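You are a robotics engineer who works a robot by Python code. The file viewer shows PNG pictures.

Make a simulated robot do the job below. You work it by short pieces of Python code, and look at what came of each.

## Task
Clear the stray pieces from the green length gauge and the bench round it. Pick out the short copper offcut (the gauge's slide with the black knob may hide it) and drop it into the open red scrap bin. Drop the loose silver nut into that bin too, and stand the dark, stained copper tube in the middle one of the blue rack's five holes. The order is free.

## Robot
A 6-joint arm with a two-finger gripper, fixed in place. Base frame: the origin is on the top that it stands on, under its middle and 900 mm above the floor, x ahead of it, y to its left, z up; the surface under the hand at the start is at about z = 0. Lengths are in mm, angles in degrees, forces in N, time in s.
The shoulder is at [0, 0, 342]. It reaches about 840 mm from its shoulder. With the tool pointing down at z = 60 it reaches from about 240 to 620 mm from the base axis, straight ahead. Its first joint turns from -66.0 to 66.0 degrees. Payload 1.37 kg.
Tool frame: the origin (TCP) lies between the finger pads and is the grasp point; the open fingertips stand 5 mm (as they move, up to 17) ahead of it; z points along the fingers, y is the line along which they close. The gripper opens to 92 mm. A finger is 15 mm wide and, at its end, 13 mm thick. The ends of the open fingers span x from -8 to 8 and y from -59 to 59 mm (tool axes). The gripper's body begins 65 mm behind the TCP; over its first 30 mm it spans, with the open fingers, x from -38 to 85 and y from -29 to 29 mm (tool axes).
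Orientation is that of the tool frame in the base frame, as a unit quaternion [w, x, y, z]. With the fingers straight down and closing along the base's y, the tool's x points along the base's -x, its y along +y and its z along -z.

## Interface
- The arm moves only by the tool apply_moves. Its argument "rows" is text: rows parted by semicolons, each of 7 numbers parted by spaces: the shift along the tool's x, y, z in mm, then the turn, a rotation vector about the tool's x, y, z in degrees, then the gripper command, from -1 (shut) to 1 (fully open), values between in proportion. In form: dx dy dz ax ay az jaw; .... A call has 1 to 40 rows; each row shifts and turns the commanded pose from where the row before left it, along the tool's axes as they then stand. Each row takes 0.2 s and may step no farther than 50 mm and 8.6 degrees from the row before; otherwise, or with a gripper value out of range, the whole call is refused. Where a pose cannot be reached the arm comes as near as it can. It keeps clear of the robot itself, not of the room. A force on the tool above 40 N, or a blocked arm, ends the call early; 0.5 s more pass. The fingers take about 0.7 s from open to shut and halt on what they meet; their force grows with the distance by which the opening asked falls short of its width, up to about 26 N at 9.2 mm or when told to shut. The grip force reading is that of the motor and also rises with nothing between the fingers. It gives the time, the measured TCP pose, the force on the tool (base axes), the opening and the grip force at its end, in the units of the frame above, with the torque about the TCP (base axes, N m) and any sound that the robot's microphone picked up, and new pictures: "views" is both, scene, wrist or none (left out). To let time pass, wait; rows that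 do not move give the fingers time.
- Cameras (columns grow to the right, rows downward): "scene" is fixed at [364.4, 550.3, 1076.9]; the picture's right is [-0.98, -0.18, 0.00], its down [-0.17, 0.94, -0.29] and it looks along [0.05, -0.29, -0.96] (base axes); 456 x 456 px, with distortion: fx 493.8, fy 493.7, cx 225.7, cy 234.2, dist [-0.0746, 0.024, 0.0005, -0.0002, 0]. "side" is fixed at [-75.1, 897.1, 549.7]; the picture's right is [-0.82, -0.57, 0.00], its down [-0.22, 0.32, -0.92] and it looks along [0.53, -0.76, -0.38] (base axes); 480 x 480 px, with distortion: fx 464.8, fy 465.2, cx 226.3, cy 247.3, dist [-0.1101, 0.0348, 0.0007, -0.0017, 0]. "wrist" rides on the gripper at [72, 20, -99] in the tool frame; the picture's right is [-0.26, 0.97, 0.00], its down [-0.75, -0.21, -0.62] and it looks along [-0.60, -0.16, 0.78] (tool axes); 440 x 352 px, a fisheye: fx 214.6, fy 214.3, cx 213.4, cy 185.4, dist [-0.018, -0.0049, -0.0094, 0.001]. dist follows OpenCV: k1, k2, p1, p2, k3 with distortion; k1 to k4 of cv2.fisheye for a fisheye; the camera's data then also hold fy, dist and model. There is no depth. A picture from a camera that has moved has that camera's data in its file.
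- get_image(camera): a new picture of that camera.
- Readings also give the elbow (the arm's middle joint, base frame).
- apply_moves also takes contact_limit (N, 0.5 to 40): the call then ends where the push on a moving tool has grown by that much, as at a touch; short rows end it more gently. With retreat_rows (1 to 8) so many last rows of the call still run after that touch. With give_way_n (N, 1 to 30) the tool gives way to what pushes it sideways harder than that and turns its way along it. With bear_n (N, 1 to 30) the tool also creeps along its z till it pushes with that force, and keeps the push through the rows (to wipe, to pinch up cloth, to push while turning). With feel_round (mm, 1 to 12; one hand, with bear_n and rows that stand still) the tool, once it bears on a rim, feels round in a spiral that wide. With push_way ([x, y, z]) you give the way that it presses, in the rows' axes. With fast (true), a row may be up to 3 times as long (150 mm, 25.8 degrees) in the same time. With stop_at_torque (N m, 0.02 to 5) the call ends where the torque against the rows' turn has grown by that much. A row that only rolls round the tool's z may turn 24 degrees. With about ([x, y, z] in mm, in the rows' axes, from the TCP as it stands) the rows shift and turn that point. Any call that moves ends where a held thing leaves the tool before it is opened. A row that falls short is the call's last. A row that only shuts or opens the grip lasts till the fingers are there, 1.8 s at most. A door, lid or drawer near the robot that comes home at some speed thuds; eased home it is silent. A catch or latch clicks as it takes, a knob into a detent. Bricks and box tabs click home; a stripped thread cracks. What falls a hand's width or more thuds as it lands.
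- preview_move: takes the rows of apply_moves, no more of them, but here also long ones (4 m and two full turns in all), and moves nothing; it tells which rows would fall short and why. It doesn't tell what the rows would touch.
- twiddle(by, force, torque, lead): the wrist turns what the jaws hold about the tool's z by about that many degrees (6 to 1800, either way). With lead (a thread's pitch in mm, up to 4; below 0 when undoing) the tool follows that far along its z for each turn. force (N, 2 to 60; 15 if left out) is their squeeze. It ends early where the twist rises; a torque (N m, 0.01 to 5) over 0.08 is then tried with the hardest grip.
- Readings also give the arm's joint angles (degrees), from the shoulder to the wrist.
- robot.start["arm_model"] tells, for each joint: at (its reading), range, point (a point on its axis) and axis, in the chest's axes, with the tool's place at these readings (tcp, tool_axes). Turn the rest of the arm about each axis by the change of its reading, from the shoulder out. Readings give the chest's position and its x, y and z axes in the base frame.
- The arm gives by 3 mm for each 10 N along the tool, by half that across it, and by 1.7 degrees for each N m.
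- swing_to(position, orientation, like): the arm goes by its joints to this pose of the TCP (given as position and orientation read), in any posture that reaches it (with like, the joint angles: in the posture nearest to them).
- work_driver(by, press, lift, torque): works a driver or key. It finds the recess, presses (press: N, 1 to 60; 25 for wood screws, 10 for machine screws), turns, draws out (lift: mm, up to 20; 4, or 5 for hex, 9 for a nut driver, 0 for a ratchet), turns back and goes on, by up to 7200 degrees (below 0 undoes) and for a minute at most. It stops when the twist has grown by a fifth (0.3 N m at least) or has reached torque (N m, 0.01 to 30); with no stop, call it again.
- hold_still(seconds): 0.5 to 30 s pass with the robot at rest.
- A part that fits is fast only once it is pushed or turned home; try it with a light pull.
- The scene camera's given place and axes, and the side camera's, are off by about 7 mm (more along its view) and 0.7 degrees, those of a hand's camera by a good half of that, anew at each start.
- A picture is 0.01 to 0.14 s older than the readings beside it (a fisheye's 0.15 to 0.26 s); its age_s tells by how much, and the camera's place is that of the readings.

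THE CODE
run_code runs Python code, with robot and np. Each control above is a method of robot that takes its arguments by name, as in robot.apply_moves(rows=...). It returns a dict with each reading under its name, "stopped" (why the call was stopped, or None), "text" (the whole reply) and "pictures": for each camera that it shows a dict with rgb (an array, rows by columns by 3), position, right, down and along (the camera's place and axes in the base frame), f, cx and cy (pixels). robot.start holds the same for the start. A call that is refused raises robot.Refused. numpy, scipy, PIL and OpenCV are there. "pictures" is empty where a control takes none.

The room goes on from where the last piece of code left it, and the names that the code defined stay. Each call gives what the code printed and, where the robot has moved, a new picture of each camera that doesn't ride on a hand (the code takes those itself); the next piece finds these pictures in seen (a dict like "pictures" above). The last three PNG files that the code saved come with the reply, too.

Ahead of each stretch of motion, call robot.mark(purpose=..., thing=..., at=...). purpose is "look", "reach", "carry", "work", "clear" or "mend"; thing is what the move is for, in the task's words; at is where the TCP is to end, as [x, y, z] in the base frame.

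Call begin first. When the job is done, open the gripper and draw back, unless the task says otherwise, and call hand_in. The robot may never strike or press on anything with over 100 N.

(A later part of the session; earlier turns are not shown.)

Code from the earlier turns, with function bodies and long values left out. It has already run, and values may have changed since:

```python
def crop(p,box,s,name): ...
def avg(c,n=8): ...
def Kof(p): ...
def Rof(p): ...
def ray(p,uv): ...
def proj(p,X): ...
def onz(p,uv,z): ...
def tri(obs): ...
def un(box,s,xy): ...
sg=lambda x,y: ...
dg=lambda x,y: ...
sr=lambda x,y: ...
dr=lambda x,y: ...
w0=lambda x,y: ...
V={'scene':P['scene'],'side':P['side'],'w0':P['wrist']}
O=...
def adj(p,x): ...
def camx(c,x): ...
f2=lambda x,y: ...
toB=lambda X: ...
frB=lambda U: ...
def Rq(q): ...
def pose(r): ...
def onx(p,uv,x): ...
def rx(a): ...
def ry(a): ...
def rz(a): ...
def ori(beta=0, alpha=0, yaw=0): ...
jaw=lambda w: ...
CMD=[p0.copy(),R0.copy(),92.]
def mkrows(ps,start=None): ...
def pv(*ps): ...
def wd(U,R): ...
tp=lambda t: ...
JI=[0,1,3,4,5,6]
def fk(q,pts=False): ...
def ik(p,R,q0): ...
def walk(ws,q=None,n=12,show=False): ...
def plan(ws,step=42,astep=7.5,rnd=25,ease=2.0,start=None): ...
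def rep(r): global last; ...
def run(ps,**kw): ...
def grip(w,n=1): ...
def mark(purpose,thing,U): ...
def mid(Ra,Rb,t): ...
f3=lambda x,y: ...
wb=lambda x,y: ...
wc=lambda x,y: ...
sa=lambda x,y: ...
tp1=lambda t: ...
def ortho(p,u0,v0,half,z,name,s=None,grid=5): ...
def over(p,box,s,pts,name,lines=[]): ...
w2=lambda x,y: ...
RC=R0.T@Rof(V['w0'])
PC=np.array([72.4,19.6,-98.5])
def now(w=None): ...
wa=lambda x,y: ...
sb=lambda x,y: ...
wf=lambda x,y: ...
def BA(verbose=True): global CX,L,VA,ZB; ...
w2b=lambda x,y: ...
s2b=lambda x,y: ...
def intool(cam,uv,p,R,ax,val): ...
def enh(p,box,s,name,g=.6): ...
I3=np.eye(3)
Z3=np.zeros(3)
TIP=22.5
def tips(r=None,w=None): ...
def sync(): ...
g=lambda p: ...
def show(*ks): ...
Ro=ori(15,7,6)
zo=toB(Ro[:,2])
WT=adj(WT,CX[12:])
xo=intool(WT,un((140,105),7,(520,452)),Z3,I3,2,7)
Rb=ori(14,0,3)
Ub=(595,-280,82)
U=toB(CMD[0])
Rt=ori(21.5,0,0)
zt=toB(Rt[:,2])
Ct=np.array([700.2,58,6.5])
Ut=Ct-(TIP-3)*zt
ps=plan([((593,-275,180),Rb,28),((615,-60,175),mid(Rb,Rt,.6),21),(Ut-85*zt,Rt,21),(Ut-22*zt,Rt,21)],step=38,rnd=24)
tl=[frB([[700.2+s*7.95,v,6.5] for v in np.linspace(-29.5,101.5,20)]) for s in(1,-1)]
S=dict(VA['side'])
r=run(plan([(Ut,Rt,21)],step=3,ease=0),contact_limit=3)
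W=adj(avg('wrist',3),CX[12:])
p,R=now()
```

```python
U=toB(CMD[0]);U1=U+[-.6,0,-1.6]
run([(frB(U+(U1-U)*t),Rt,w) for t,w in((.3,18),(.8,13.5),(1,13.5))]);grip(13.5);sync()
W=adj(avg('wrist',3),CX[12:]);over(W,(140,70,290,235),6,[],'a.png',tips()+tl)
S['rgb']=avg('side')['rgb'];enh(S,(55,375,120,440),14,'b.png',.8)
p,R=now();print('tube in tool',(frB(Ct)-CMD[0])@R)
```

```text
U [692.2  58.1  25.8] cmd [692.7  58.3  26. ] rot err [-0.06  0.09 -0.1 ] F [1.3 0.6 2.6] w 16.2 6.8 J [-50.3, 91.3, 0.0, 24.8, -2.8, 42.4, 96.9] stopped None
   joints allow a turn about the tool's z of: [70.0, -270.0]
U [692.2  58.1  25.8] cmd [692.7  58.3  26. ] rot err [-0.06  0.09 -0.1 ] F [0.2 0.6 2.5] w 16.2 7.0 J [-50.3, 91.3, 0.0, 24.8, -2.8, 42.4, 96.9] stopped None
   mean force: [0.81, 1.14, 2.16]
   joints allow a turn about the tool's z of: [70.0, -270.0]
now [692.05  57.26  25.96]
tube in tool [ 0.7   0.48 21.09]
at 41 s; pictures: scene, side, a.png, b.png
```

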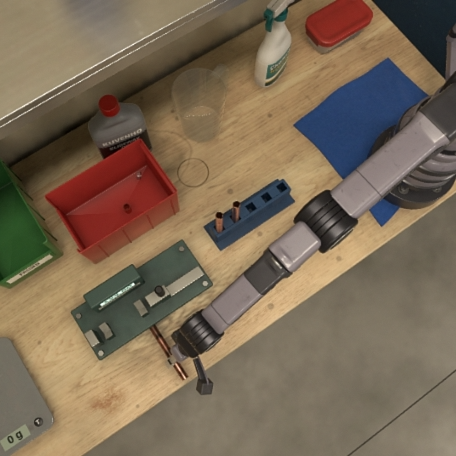

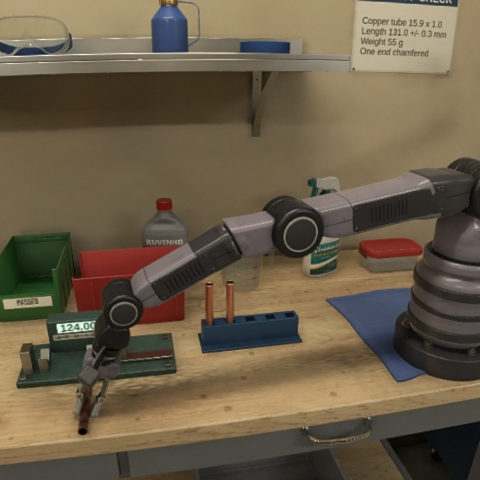

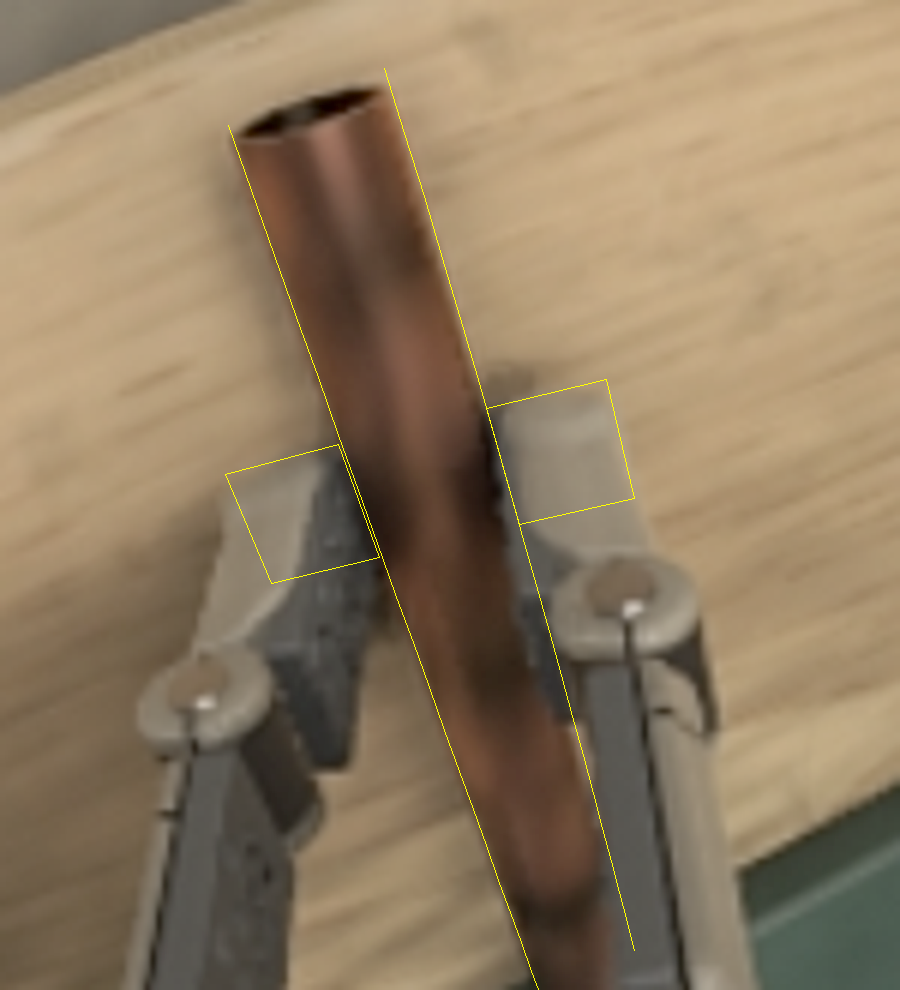

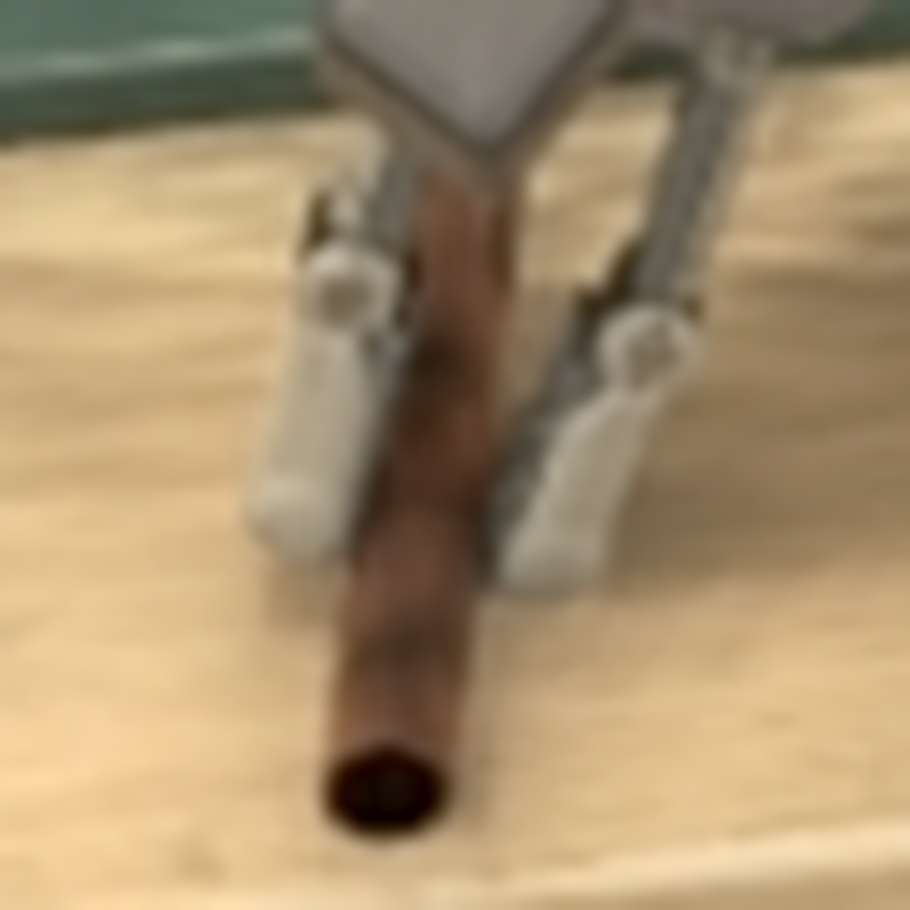

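```python
C0=toB(CMD[0])+21.1*zt;C1=np.array([620,61.5,C0[2]+2.2])
n=11;ts=(1-np.cos(np.linspace(0,np.pi,n+1)[1:]))/2
ps=[]
for i,t in enumerate(ts):
    R=ori(21.5*(1-t),0,0);c=C0+(C1-C0)*t;k=min(1,(i+1)/2);c[2]=C0[2]+2.6*k-1.2*t;c[1]=C0[1]+(C1[1]-C0[1])*min(1,(i+1)/4)
    ps.append((frB(c)-21.1*R[:,2],R,13.5))
print([round(wd(toB(p),R)) for p,R,_ in ps])
mark('carry','dark, stained copper tube',(620,61.5,23.5))
r=run(ps);sync()
tl=[frB([[620+s*7.95,v,6.5] for v in np.linspace(-25.5,105.5,20)]) for s in(1,-1)]
W=adj(avg('wrist',3),CX[12:]);over(W,(140,70,290,235),6,[],'a.png',tips()+tl)
S['rgb']=avg('side')['rgb'];enh(S,(100,372,170,442),13,'b.png',.8)
```

```text
[639, 638, 637, 637, 636, 635, 635, 635, 635, 635, 635]
U [621.2  62.6  28. ] cmd [620.   61.5  28.8] rot err [-0.41 -0.08 -0.18] F [ 0.1  0.3 -0.3] w 16.2 7.0 J [-50.7, 88.2, 0.0, 28.8, -0.1, 62.7, 95.7] stopped None
   joints allow a turn about the tool's z of: [70.0, -260.0]
now [621.31  62.47  27.85]
at 44 s; pictures: scene, side, a.png, b.png
```

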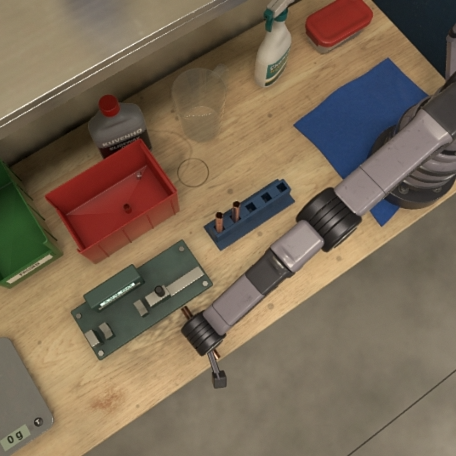

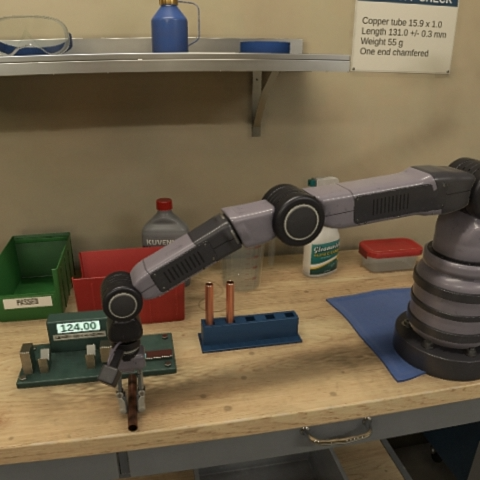

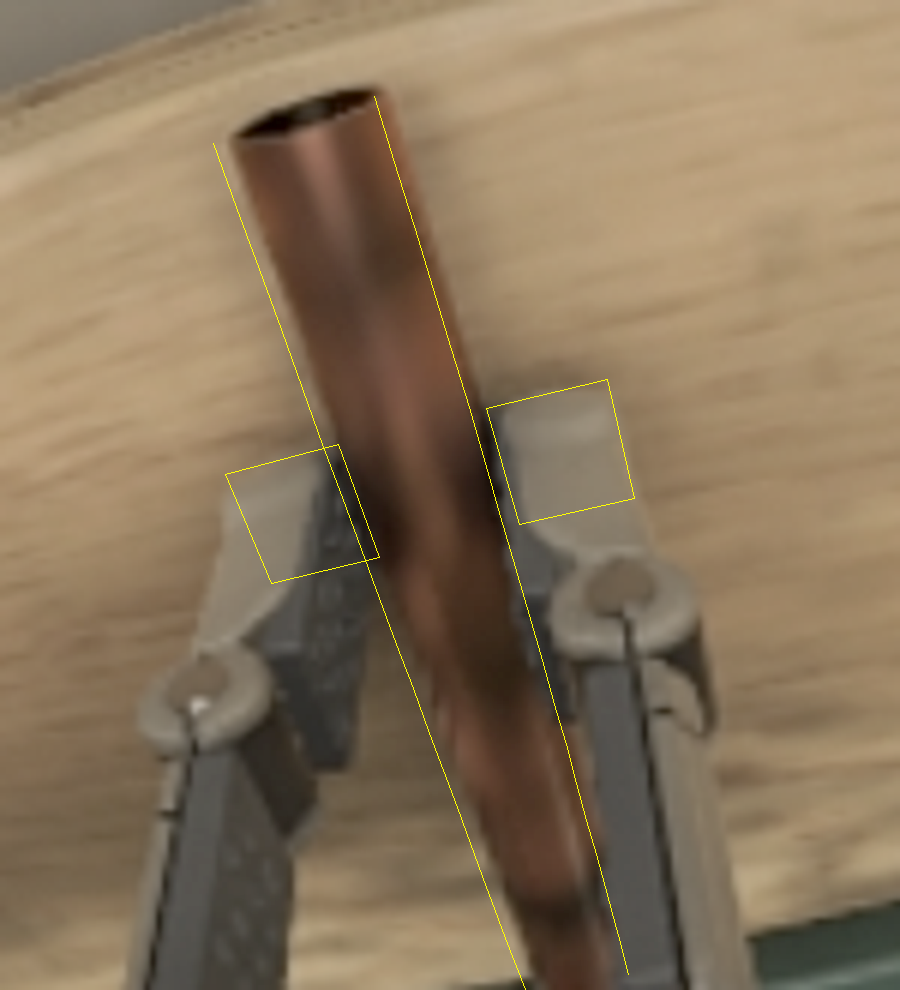

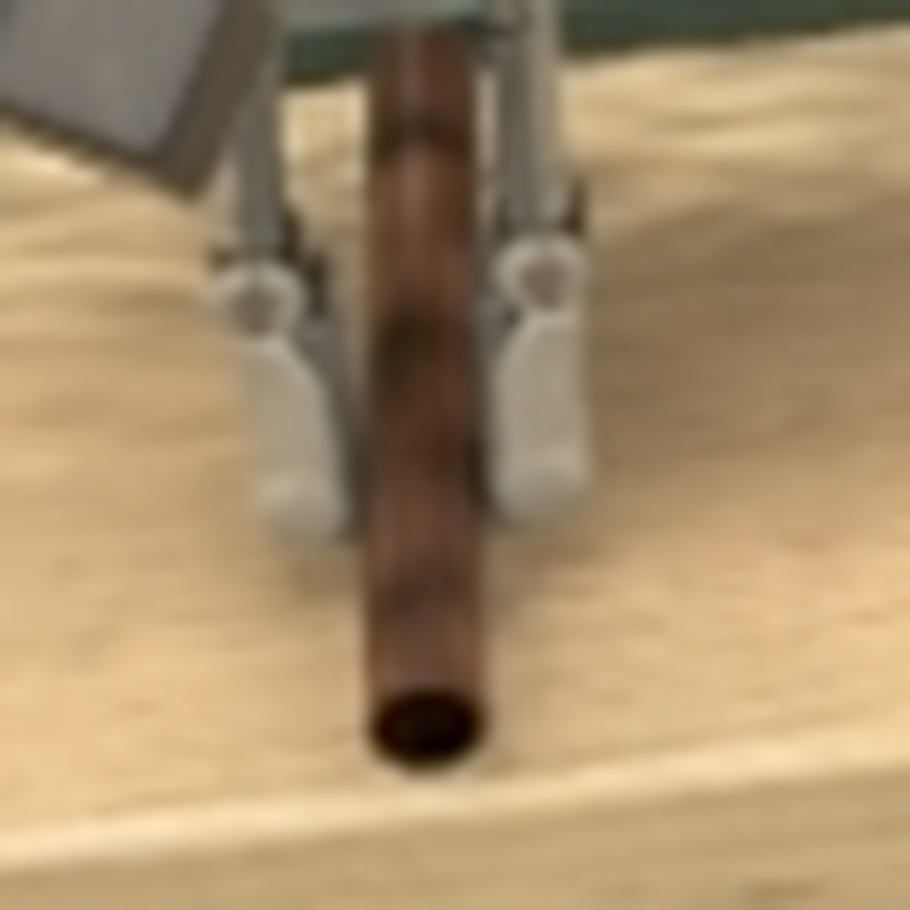

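```python
U=toB(CMD[0]);Rv=ori()
mark('reach','dark, stained copper tube',(U[0],U[1],23))
r=run([(frB((U[0],U[1],z)),Rv,18.5) for z in (27.3,26,24.3,22.5)],contact_limit=4)
grip(10);sync()
tl=[frB([[621.3+s*7.95,v,6.5] for v in np.linspace(-25,106,20)]) for s in(1,-1)]
Wg=avg('wrist',6);W=adj(Wg,CX[12:]);over(W,(140,70,290,255),6,[],'a.png',tips()+tl)
S['rgb']=avg('side')['rgb'];enh(S,(100,372,170,442),13,'b.png',.8)
```

```text
U [620.5  62.   22.8] cmd [621.3  62.5  22.5] rot err [-0.41 -0.08 -0.18] F [ 0.  -0.1 -0.2] w 18.6 0.0 J [-50.7, 88.7, 0.0, 28.9, -0.1, 62.1, 95.7] stopped None
   joints allow a turn about the tool's z of: [70.0, -260.0]
U [620.5  62.   22.8] cmd [621.3  62.5  22.5] rot err [-0.41 -0.08 -0.18] F [ 0.6 -0.   0.2] w 15.5 14.3 J [-50.7, 88.7, 0.0, 28.9, -0.1, 62.2, 95.7] stopped None
   mean force: [0.02, 0.28, -0.1]
   joints allow a turn about the tool's z of: [70.0, -260.0]
now [619.95  61.64  22.61]
at 45 s; pictures: scene, side, a.png, b.png
```

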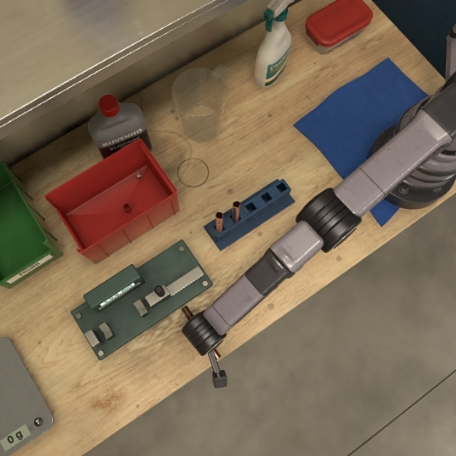

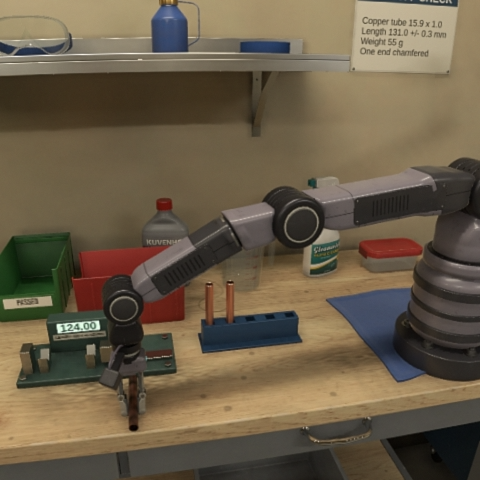

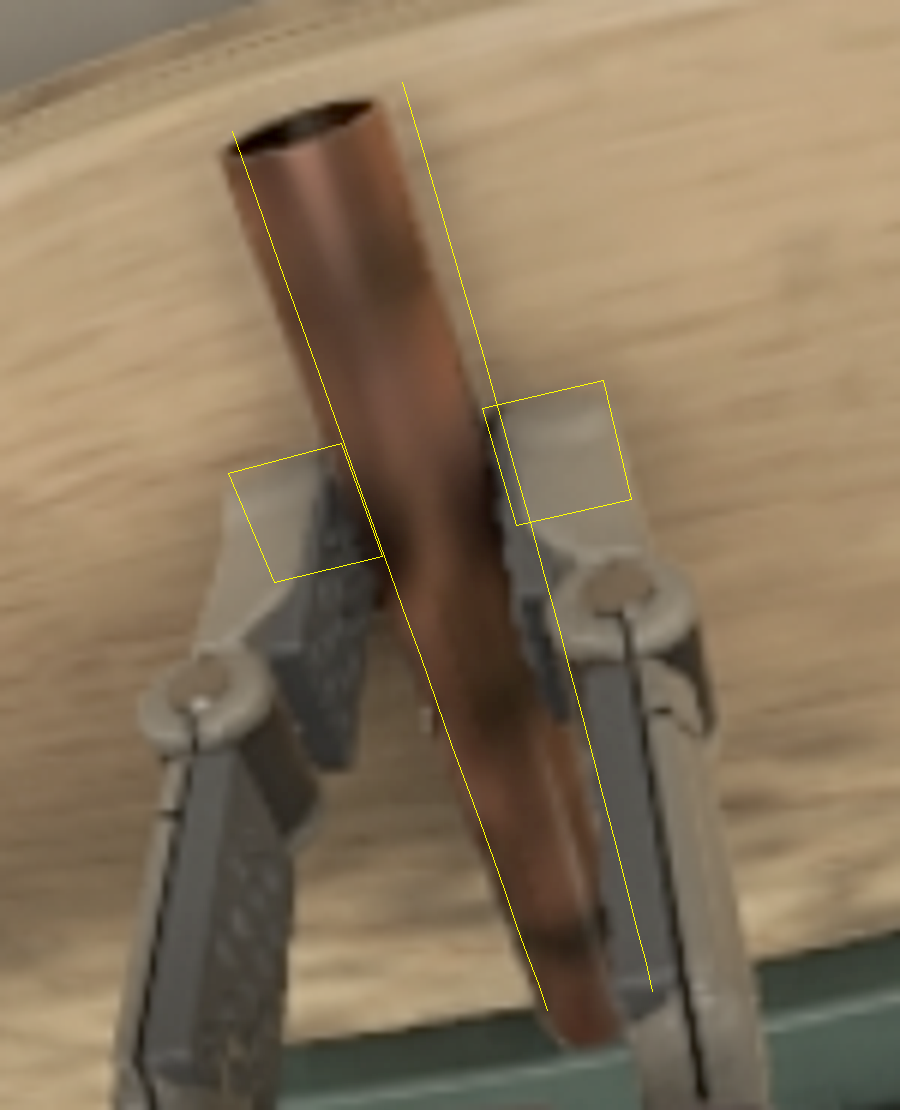

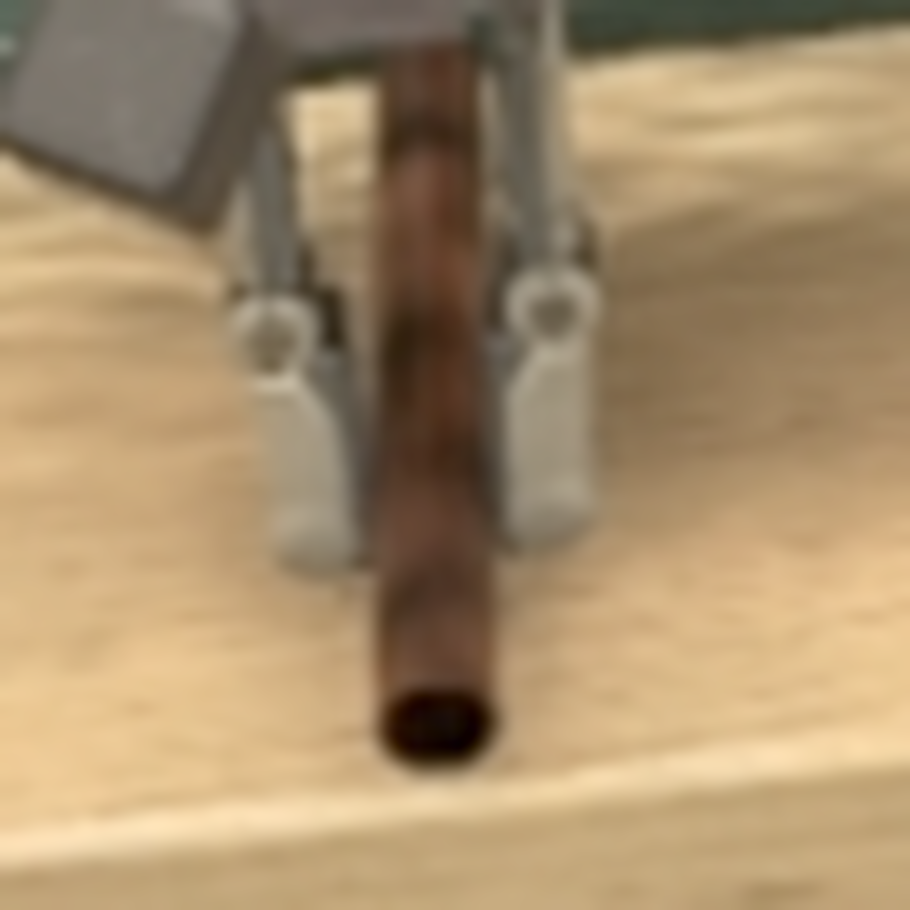

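```python
Rp=ori(0,90,-24);zp=toB(Rp[:,2]);TZ=16.1
H=np.array([380.3,-119.8,0]);Uh=H-TZ*zp+[0,0,146]
U=toB(CMD[0])
ps=plan([(U+[-12,0,45],Rv,10),((440,-5,150),mid(Rv,Rp,.85),10),(Uh+[0,8,10],Rp,10),(Uh,Rp,10)],step=26,astep=6,rnd=18,ease=3)
q=np.array(last['joint angles'])[JI]
for p,R,_ in ps:
    q,e=ik(p,R,q);print(toB(p).round(),toB(p+R@[-87,0,TZ]).round(),q.round(),toB(fk(q,True)[4]).round())
mark('carry','dark, stained copper tube',Uh-[0,0,55])
r=run(ps+[ps[-1]]*2);sync()
V['w7']=avg('wrist');W=adj(V['w7'],CX[12:])
over(W,(0,0,440,352),3,[L[k] for k in('h1','h2','h3','t4','t5','rk_fl','rk_fr','rk_bl','spot2','spot8','b_br','cloth','cap','bin_fr')],'a.png',tips())
S['rgb']=avg('side')['rgb'];enh(S,(180,255,310,365),8,'b.png',.8)
C=dict(VA['scene']);C['rgb']=avg('scene')['rgb'];enh(C,(195,160,305,260),9,'c.png',.8)
```

```text
[618.  62.  29.] [618. -25.  13.] [-51.  87.  31.  -0.  62.  96.] [618.  62. 223.]
[614.  61.  44.] [614. -26.  28.] [-51.  83.  37.  -0.  60.  96.] [614.  62. 238.]
[606.  60.  62.] [606. -27.  49.] [-51.  79.  43.  -2.  58.  98.] [607.  66. 256.]
[595.  56.  73.] [593. -32.  66.] [-52.  76.  48.  -7.  58. 102.] [600.  76. 266.]
[582.  52.  80.] [578. -37.  82.] [-54.  74.  52. -13.  59. 108.] [591.  90. 270.]
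[570.  46.  86.] [564. -41.  97.] [-55.  73.  55. -18.  61. 114.] [584. 103. 271.]
[557.  41.  93.] [550. -45. 112.] [-56.  72.  57. -23.  64. 119.] [576. 116. 271.]
[544.  36.  99.] [536. -47. 127.] [-58.  71.  59. -28.  67. 124.] [569. 128. 268.]
[532.  31. 105.] [522. -49. 141.] [-59.  71.  61. -32.  70. 128.] [562. 138. 264.]
[519.  26. 111.] [508. -50. 156.] [-60.  71.  62. -35.  74. 132.] [555. 148. 258.]
[506.  21. 118.] [495. -50. 169.] [-61.  71.  64. -38.  78. 136.] [548. 156. 251.]
[493.  16. 124.] [482. -49. 183.] [-62.  72.  65. -41.  82. 139.] [541. 163. 242.]
[481.  11. 130.] [469. -48. 195.] [-62.  72.  66. -43.  86. 142.] [533. 167. 232.]
[468.   6. 136.] [457. -46. 207.] [-63.  73.  68. -46.  91. 145.] [526. 170. 221.]
[455.   1. 143.] [445. -43. 218.] [-63.  73.  69. -47.  95. 148.] [518. 171. 210.]
[442.  -7. 148.] [433. -44. 228.] [-63.  74.  71. -49.  98. 151.] [510. 167. 198.]
[429. -24. 151.] [420. -55. 233.] [-62.  74.  75. -51.  99. 154.] [501. 153. 187.]
[417. -46. 153.] [408. -72. 237.] [-60.  74.  79. -53.  99. 157.] [490. 132. 178.]
[404. -68. 154.] [396. -89. 239.] [-58.  74.  83. -55. 100. 160.] [480. 110. 168.]
[393. -88. 153.] [ 386. -105.  239.] [-56.  74.  85. -57. 100. 163.] [471.  90. 158.]
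[ 389. -100.  149.] [ 382. -115.  235.] [-54.  75.  86. -58. 100. 164.] [467.  77. 150.]
[ 387. -105.  146.] [ 380. -120.  233.] [-54.  75.  86. -59. 100. 164.] [466.  72. 146.]
U [ 387.5 -105.5  146.6] cmd [ 386.8 -105.1  146. ] rot err [-0.25  0.36  0.24] F [ 0.   0.  -0.7] w 15.5 13.8 J [-53.9, 75.1, 0.0, 86.7, -58.5, 99.4, 164.7] stopped None
   mean force: [-0.08, 0.65, -0.38]
   joints allow a turn about the tool's z of: [0.0, -330.0]
now [ 387.22 -104.24  145.73]
at 50 s; pictures: scene, side, a.png, b.png, c.png
```

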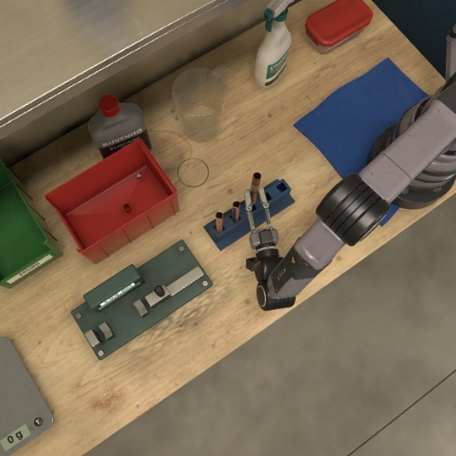

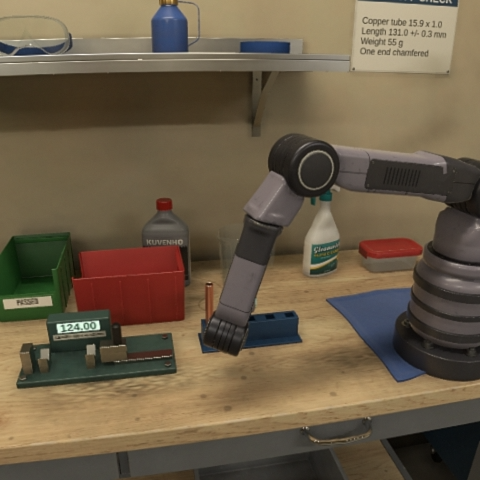

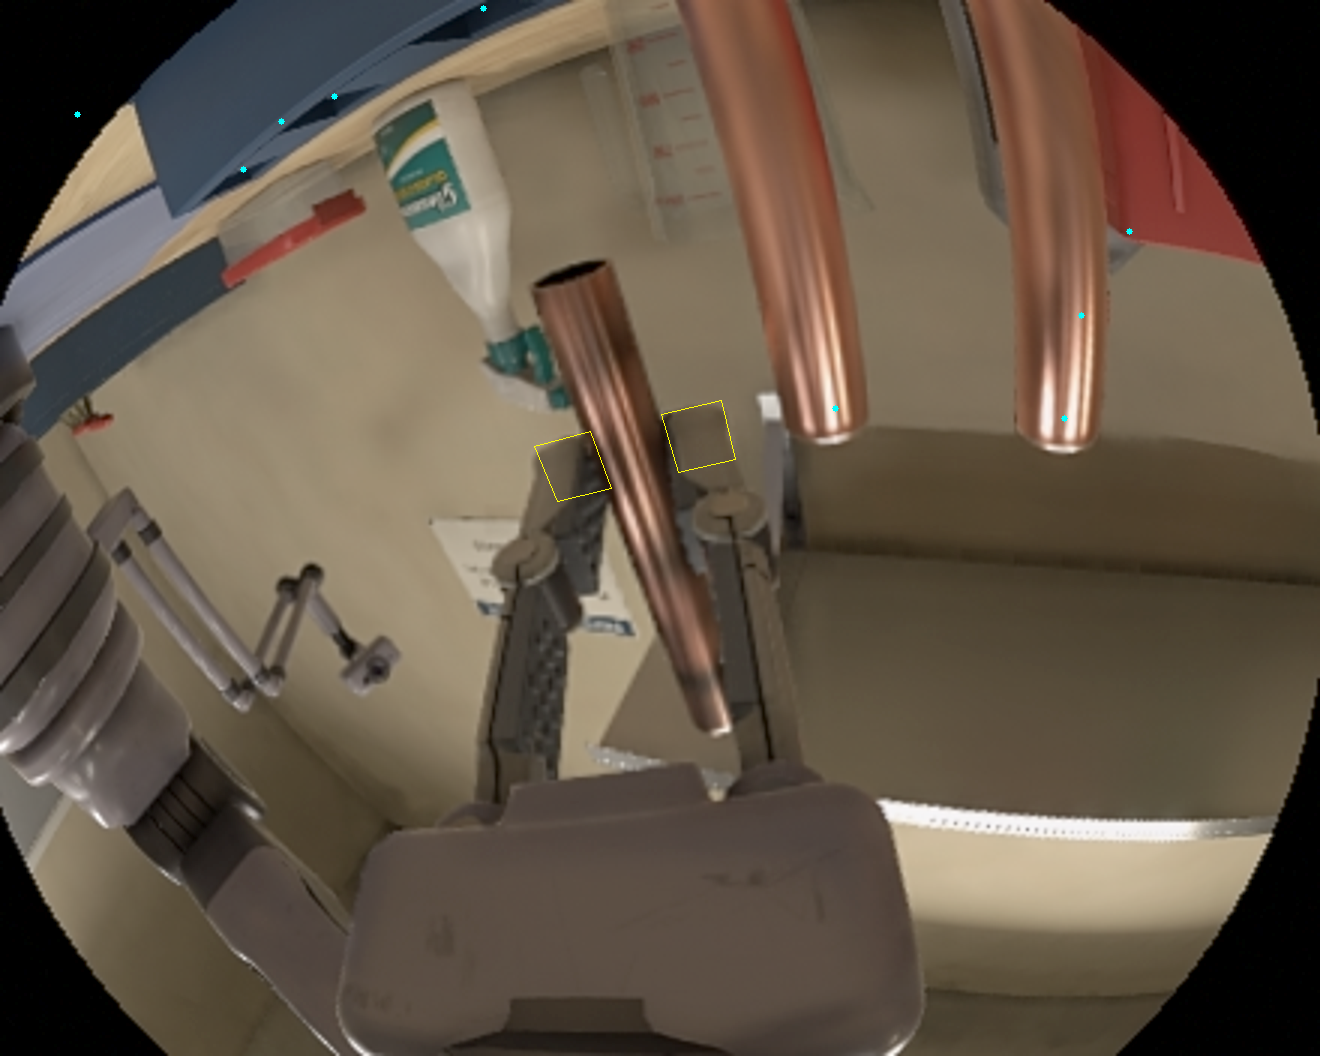

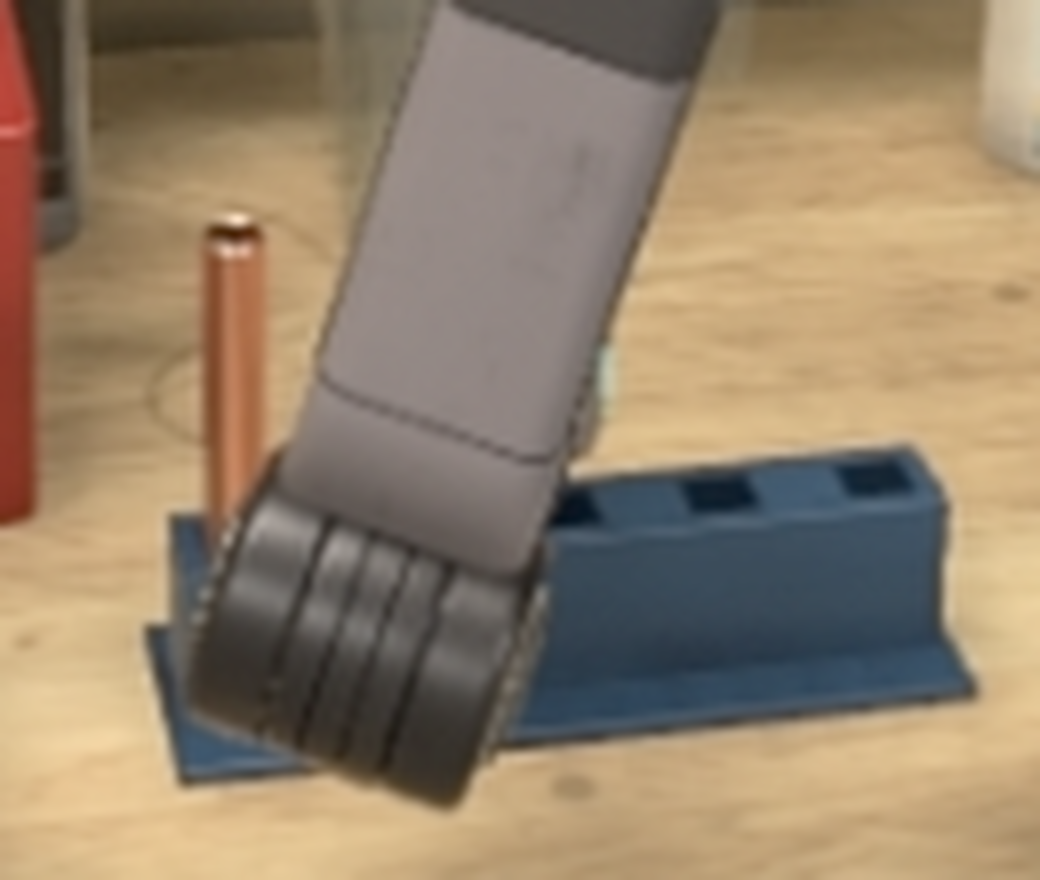

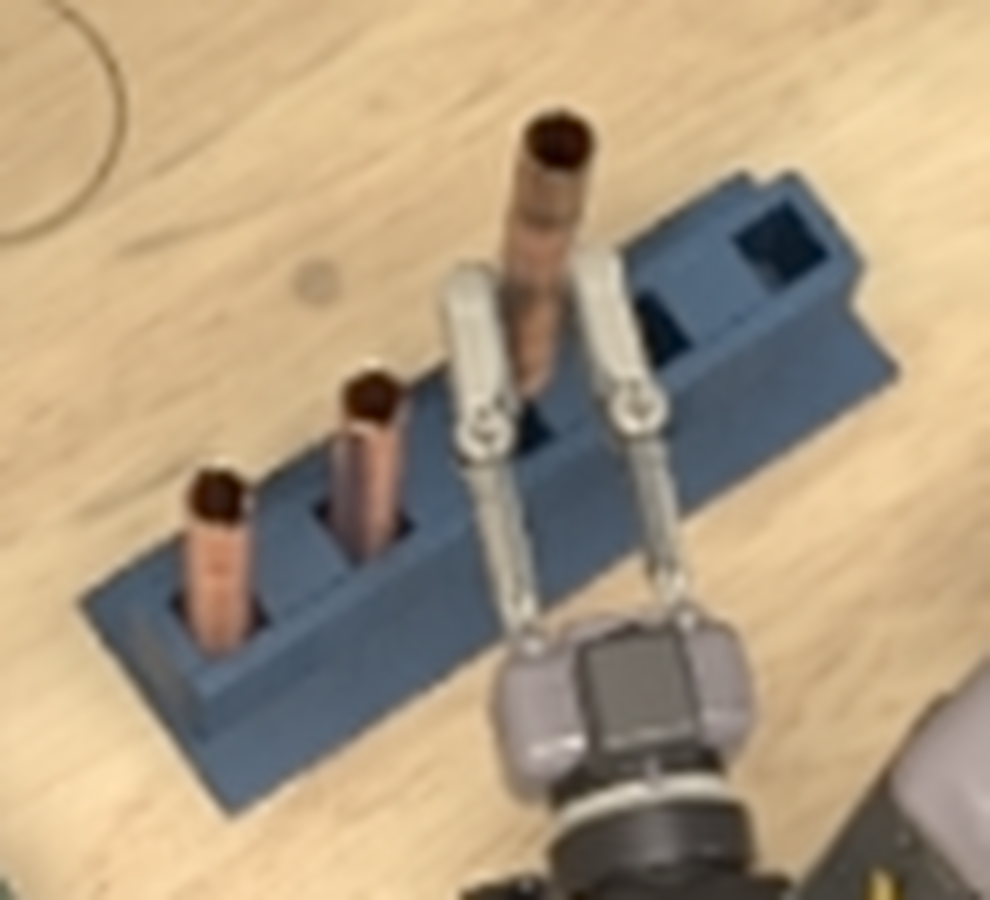

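```python
Rp2=Rp@rz(180);Uh=H-TZ*zp+[0,0,148];U=toB(CMD[0])
n=22;k=np.arange(n)+.5;v=np.minimum(1,np.minimum(k,n-k)/1.0+.15);n=24;k=np.arange(n)+.5;v=np.minimum(1,np.minimum(k,n-k)/2.+.15);ts=np.cumsum(v)/v.sum()
ps=[]
for t in ts:
    b=np.interp(t,[0,.45,.87,1],[0,1,1,0])
    ps.append((frB(U+(Uh-U)*t+b*(12*zp+[-6,0,8])),Rp@rz(-180*t),10))
def segd(a,b,c,d):
    s=np.linspace(0,1,60)[:,None];return np.min(np.linalg.norm((a+(b-a)*s)[:,None]-(c+(d-c)*s)[None],axis=2))
cl=[min(segd(p+R@[44,0,TZ],p+R@[-87,0,TZ],frB((u,-120,5)),frB((u,-120,137))) for u in(422,464))-16 for p,R,_ in ps]
print(np.round(cl),np.diff(ts).max()*180,toB(ps[-1][0]+ps[-1][1]@[-87,0,TZ]),toB(ps[-1][0]+ps[-1][1]@PC))
assert min(cl)>8
mark('mend','dark, stained copper tube',Uh)
r=run(ps+[ps[-1]]*2);sync()
V['w8']=avg('wrist');W=adj(V['w8'],CX[12:])
over(W,(0,0,440,352),3,[L[k] for k in('h1','h2','h3','t4','t5','rk_fl','rk_fr','rk_bl','spot2','spot8','b_br','cloth','cap','bin_fr')],'a.png',tips())
C['rgb']=avg('scene')['rgb'];enh(C,(195,160,305,260),9,'b.png',.8)
enh(V['w8'],(110,175,330,290),6,'c.png',.7)
```

```text
[26. 28. 29. 30. 30. 30. 29. 28. 27. 25. 23. 20. 17. 15. 15. 15. 15. 15. 15. 16. 16. 18. 23. 26.] 7.964601769911517 [ 380.3 -119.8   61. ] [409.01  -7.14 220.4 ]
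U [ 385.4 -103.7  148. ] cmd [ 386.8 -105.1  148. ] rot err [-0.15 -0.07  0.25] F [ 1.3 -0.1 -0.2] w 15.5 14.5 J [-53.8, 74.9, 0.0, 87.0, -58.4, 99.7, -15.2] stopped None
   mean force: [-0.21, 0.37, -0.63]
   joints allow a turn about the tool's z of: [180.0, -150.0]
now [ 385.37 -103.62  148.  ]
at 56 s; pictures: scene, side, a.png, b.png, c.png
```

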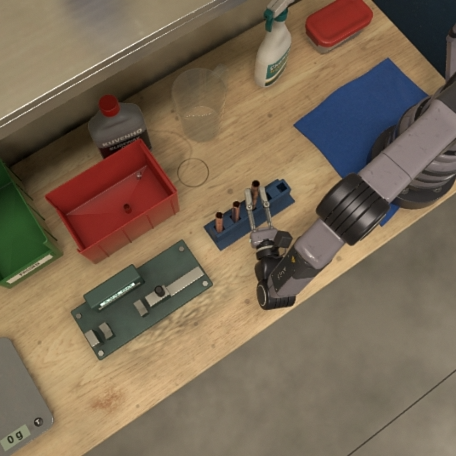

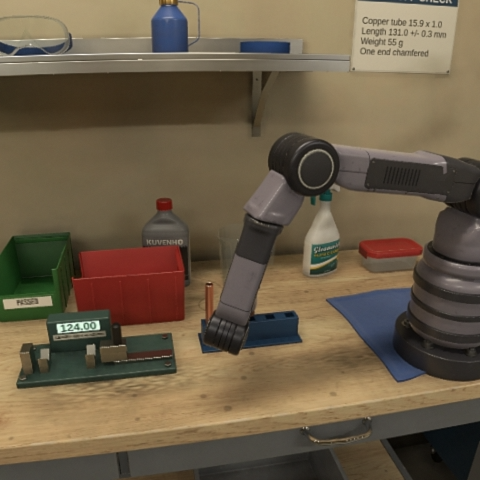

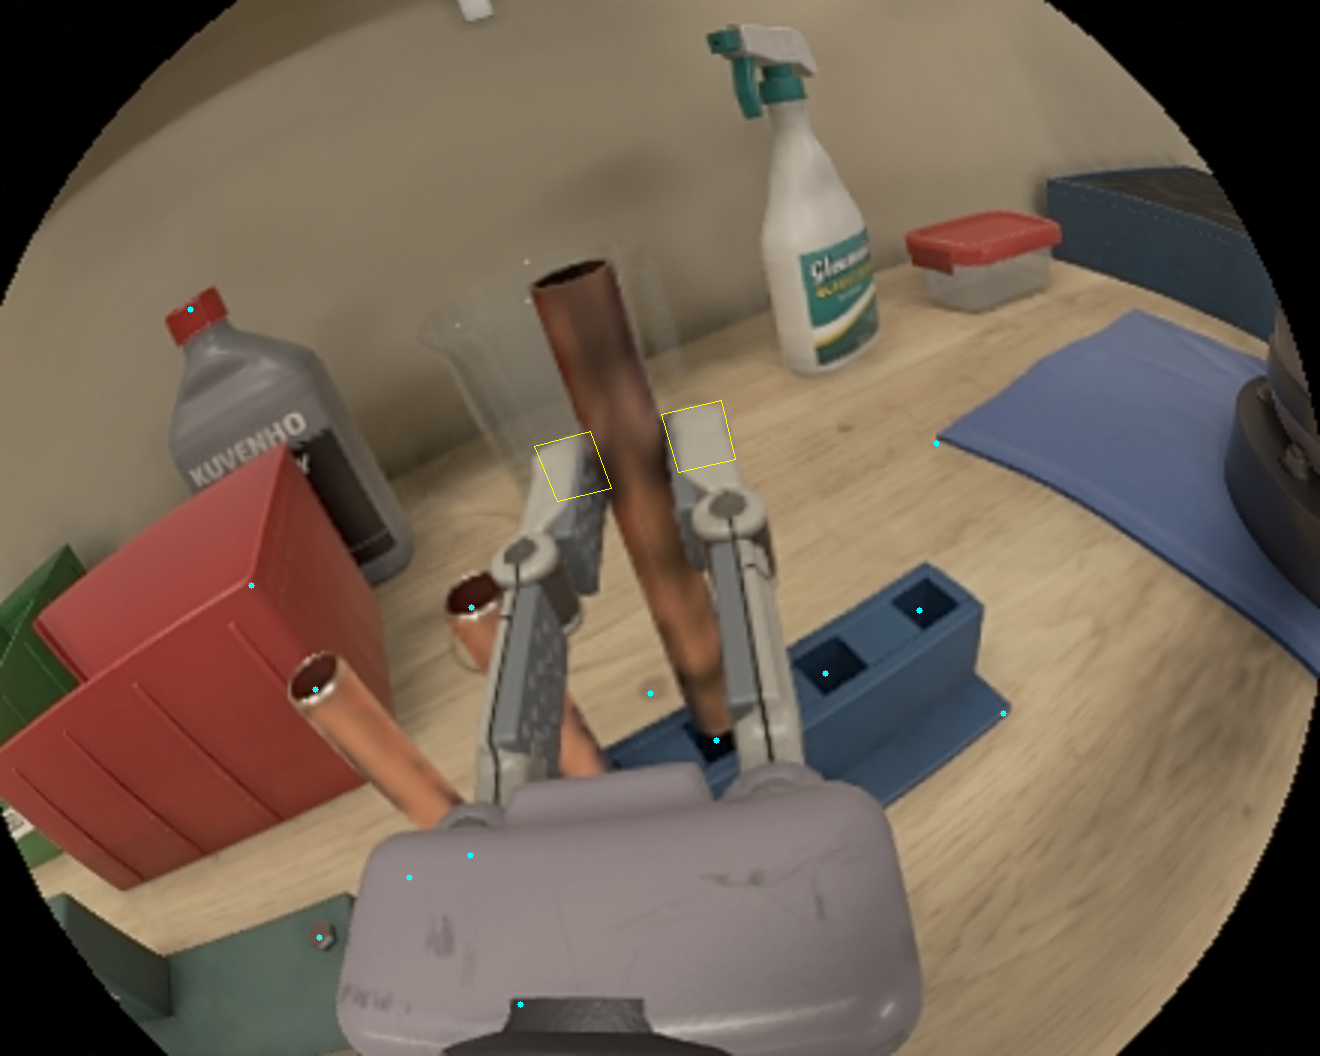

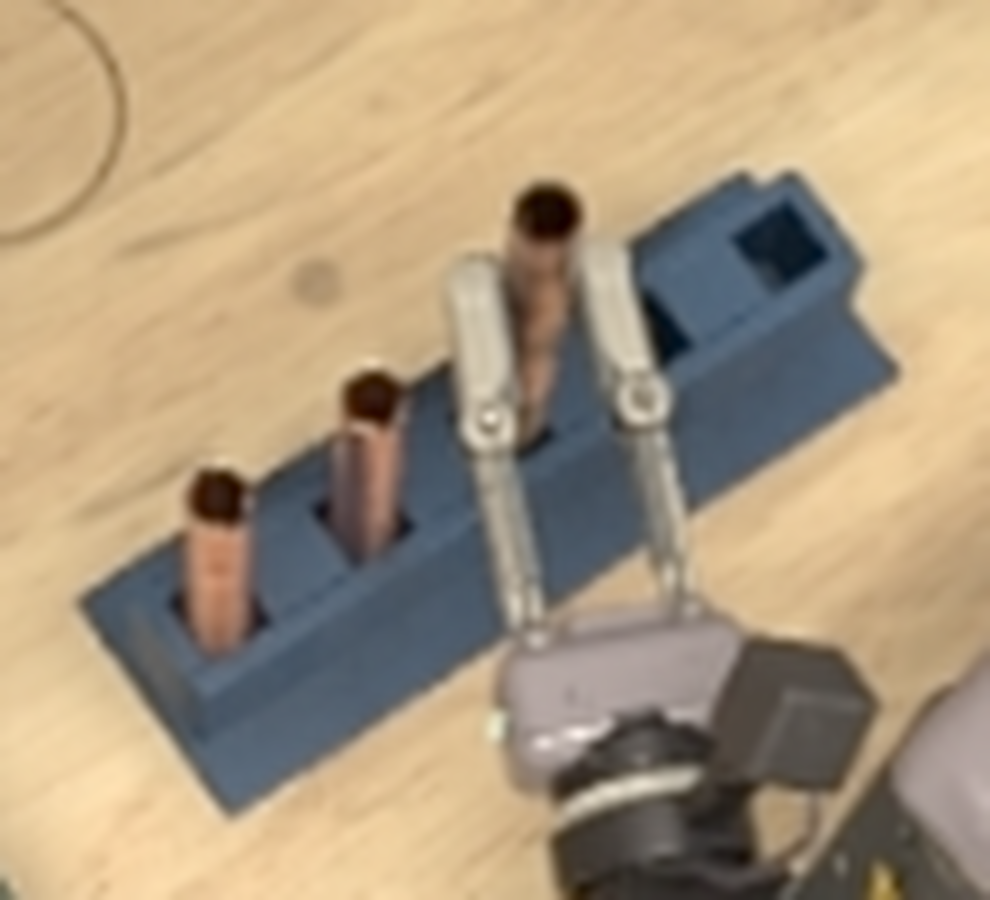

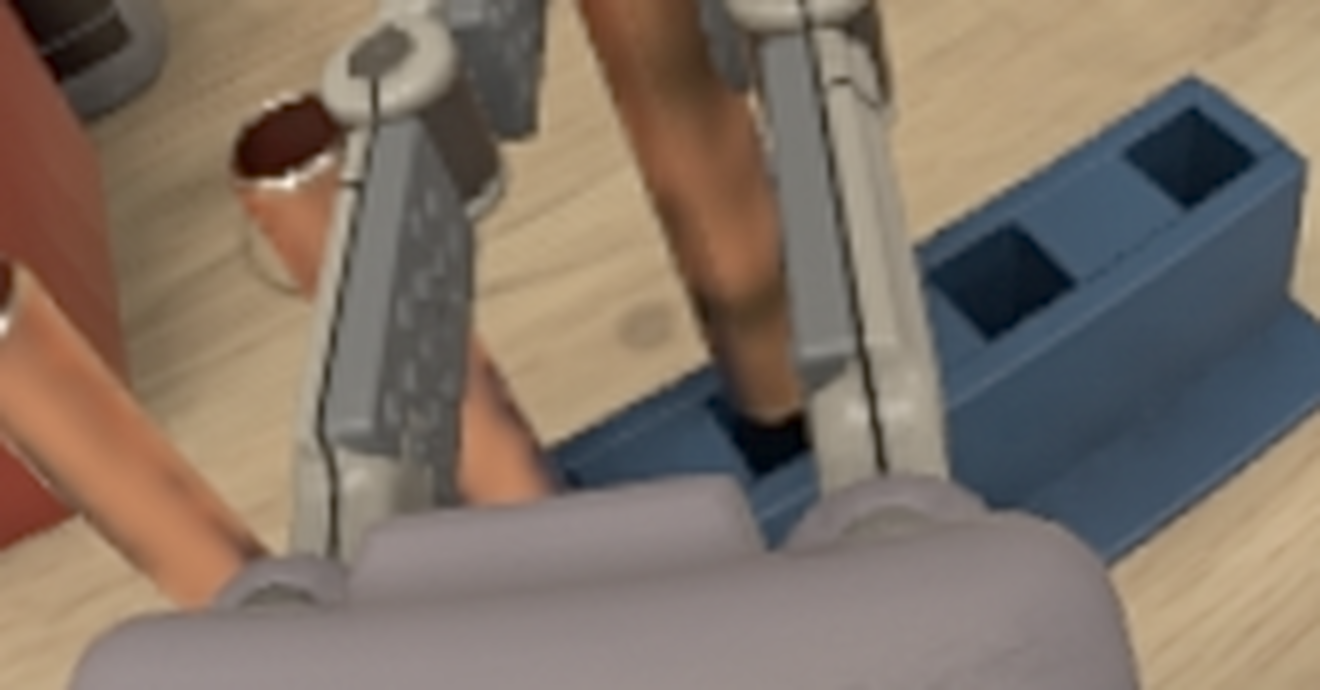

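```python
w8=lambda x,y:un((110,175),6,(x,y));c8=lambda x,y:un((195,160),9,(x,y))
O['h1']['w8']=w8(1191,156);O['h2']['w8']=w8(1003,280);O['t4']['w8']=w8(291,141);O['t5']['w8']=f3(315,680);O['spot2']['w8']=w8(646,325)
O['rk_fr']['w8']=f3(1011,709);O['b_br']['w8']=f3(319,934);O['cloth']['w8']=f3(937,438)
O['t4']['w7']=f3(826,425);O['t5']['w7']=f3(1059,435);O['h2']['w7']=f3(333,105);O['h1']['w7']=f3(245,175)
O['top']={'w8':f3(572,274),'scene':c8(548,212)};O['k6']={'w8':w8(381,53),'scene':c8(491,420)};O['k7']={'w8':f3(728,506),'scene':c8(645,397)}
O['h3a']={'w8':w8(705,403),'scene':sr(452,373)};O['h3b']={'w8':w8(760,482),'scene':sr(496,430)}
BA(False);show('h1','h2','h3','h3a','h3b','t4','t5','top','k6','k7','rk_fl','rk_bl','rk_fr')
p8,R8=now(V['w8']);print(toB(p8))
for k in('top','k6','k7'):print(k,(L[k]-p8)@R8)
ZR=np.mean([toB(L[k])[2] for k in('h1','h2','h3')])
for xy in [(1122,153),(1193,102),(1260,158),(1188,211),(926,275),(1015,220),(1079,284),(990,342),(705,403),(760,482)]:print(toB(onz(VA['w8'],w8(*xy),ZR)))
W=VA['w8'];T=toB(L['top'])
circ=lambda u,v,z:frB([[u+7.95*np.cos(a),v+7.95*np.sin(a),z] for a in np.linspace(0,2*np.pi,40)])
over(W,(165,75,275,265),6,[],'a.png',[circ(T[0],T[1],T[2]-d) for d in(0,30,60,90,131)])
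ortho(W,350,-120,70,ZR,'b.png',grid=10)
```

```text
[[14.39  4.16  1.   -0.69  0.45 -0.37]
 [ 0.24 -2.49  5.5  -0.    0.33 -0.11]
 [ 0.97  4.49  1.95 -0.6  -0.04  0.15]
 [-0.91  1.62 -2.74 -0.06 -0.07  0.23]
 [-0.54  0.07 -0.56 -0.02 -0.   -0.05]
 [ 0.33  0.7  -0.07  0.01  0.07 -0.07]
 [ 0.61 -0.23  0.22 -0.05  0.03  0.04]
 [-0.35  1.49  0.66 -0.06 -0.11  0.25]
 [-0.21 -0.05 -0.48  0.04 -0.01  0.02]
 [ 0.   -0.   -0.   -0.   -0.   -0.  ]
 [ 0.22 -0.95  0.06  0.01  0.02 -0.21]
 [-0.44  0.77  1.09 -0.03 -0.06  0.03]] bench z -1.1561358007022184 76.44987112267042
h1 [ 295.5 -120.    48.7] {'scene': 0.2, 'side': 0.2, 'w0': 0.0, 'w1': 0.3, 'w8': 0.5, 'w7': 0.3}
h2 [ 337.4 -119.5   48.2] {'scene': 0.1, 'side': 0.3, 'w0': 0.3, 'w1': 0.3, 'w8': 0.2, 'w7': 0.2}
h3 [ 380.1 -118.5   48.6] {'scene': 0.4, 'side': 0.1, 'w0': 0.4, 'w1': 0.5}
h3a [ 389.  -128.4   48.4] {'w8': 0.0, 'scene': 0.0}
h3b [ 388.6 -110.4   47.8] {'w8': 0.0, 'scene': 0.0}
t4 [ 421.8 -119.8  135.3] {'scene': 0.1, 'side': 0.3, 'w0': 0.2, 'w1': 0.9, 'w8': 0.2, 'w7': 0.4}
t5 [ 464.1 -119.4  135.3] {'scene': 0.1, 'side': 0.2, 'w0': 0.1, 'w1': 0.3, 'w3': 0.1, 'w8': 0.2, 'w7': 0.2}
top [ 379.5 -117.7  190.3] {'w8': 0.0, 'scene': 0.0}
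k6 [408.8 -94.6 156.5] {'w8': 0.0, 'scene': 0.2}
k7 [377.4 -80.1 156.4] {'w8': 0.0, 'scene': 0.1}
rk_fl [484.5 -85.2   1.2] {'scene': 0.4, 'side': 0.3, 'w0': 0.9, 'w1': 0.5, 'w2': 0.6, 'w3': 0.2, 'w5': 0.4}
rk_bl [ 484.1 -154.6    1.6] {'scene': 0.5, 'side': 0.2, 'w0': 0.6, 'w1': 0.4, 'w2': 0.2, 'w3': 0.1, 'w4': 0.7, 'w5': 0.5}
rk_fr [275.2 -86.2   1.9] {'scene': 0.0, 'side': 0.2, 'w0': 0.2, 'w1': 0.8, 'w8': 0.7}
[ 385.36 -103.58  148.  ]
top [42.29 -0.54 15.32]
k6 [  8.43 -17.77 -17.73]
k7 [  8.5   16.8  -18.19]
[ 303.76 -128.77   48.49]
[ 285.24 -129.68   48.49]
[ 285.83 -111.11   48.49]
[ 303.99 -110.68   48.49]
[ 346.66 -128.64   48.49]
[ 327.97 -128.82   48.49]
[ 328.16 -110.71   48.49]
[ 346.29 -110.54   48.49]
[ 389.01 -128.37   48.49]
[ 388.67 -110.01   48.49]
at 56 s; pictures: a.png, b.png
```

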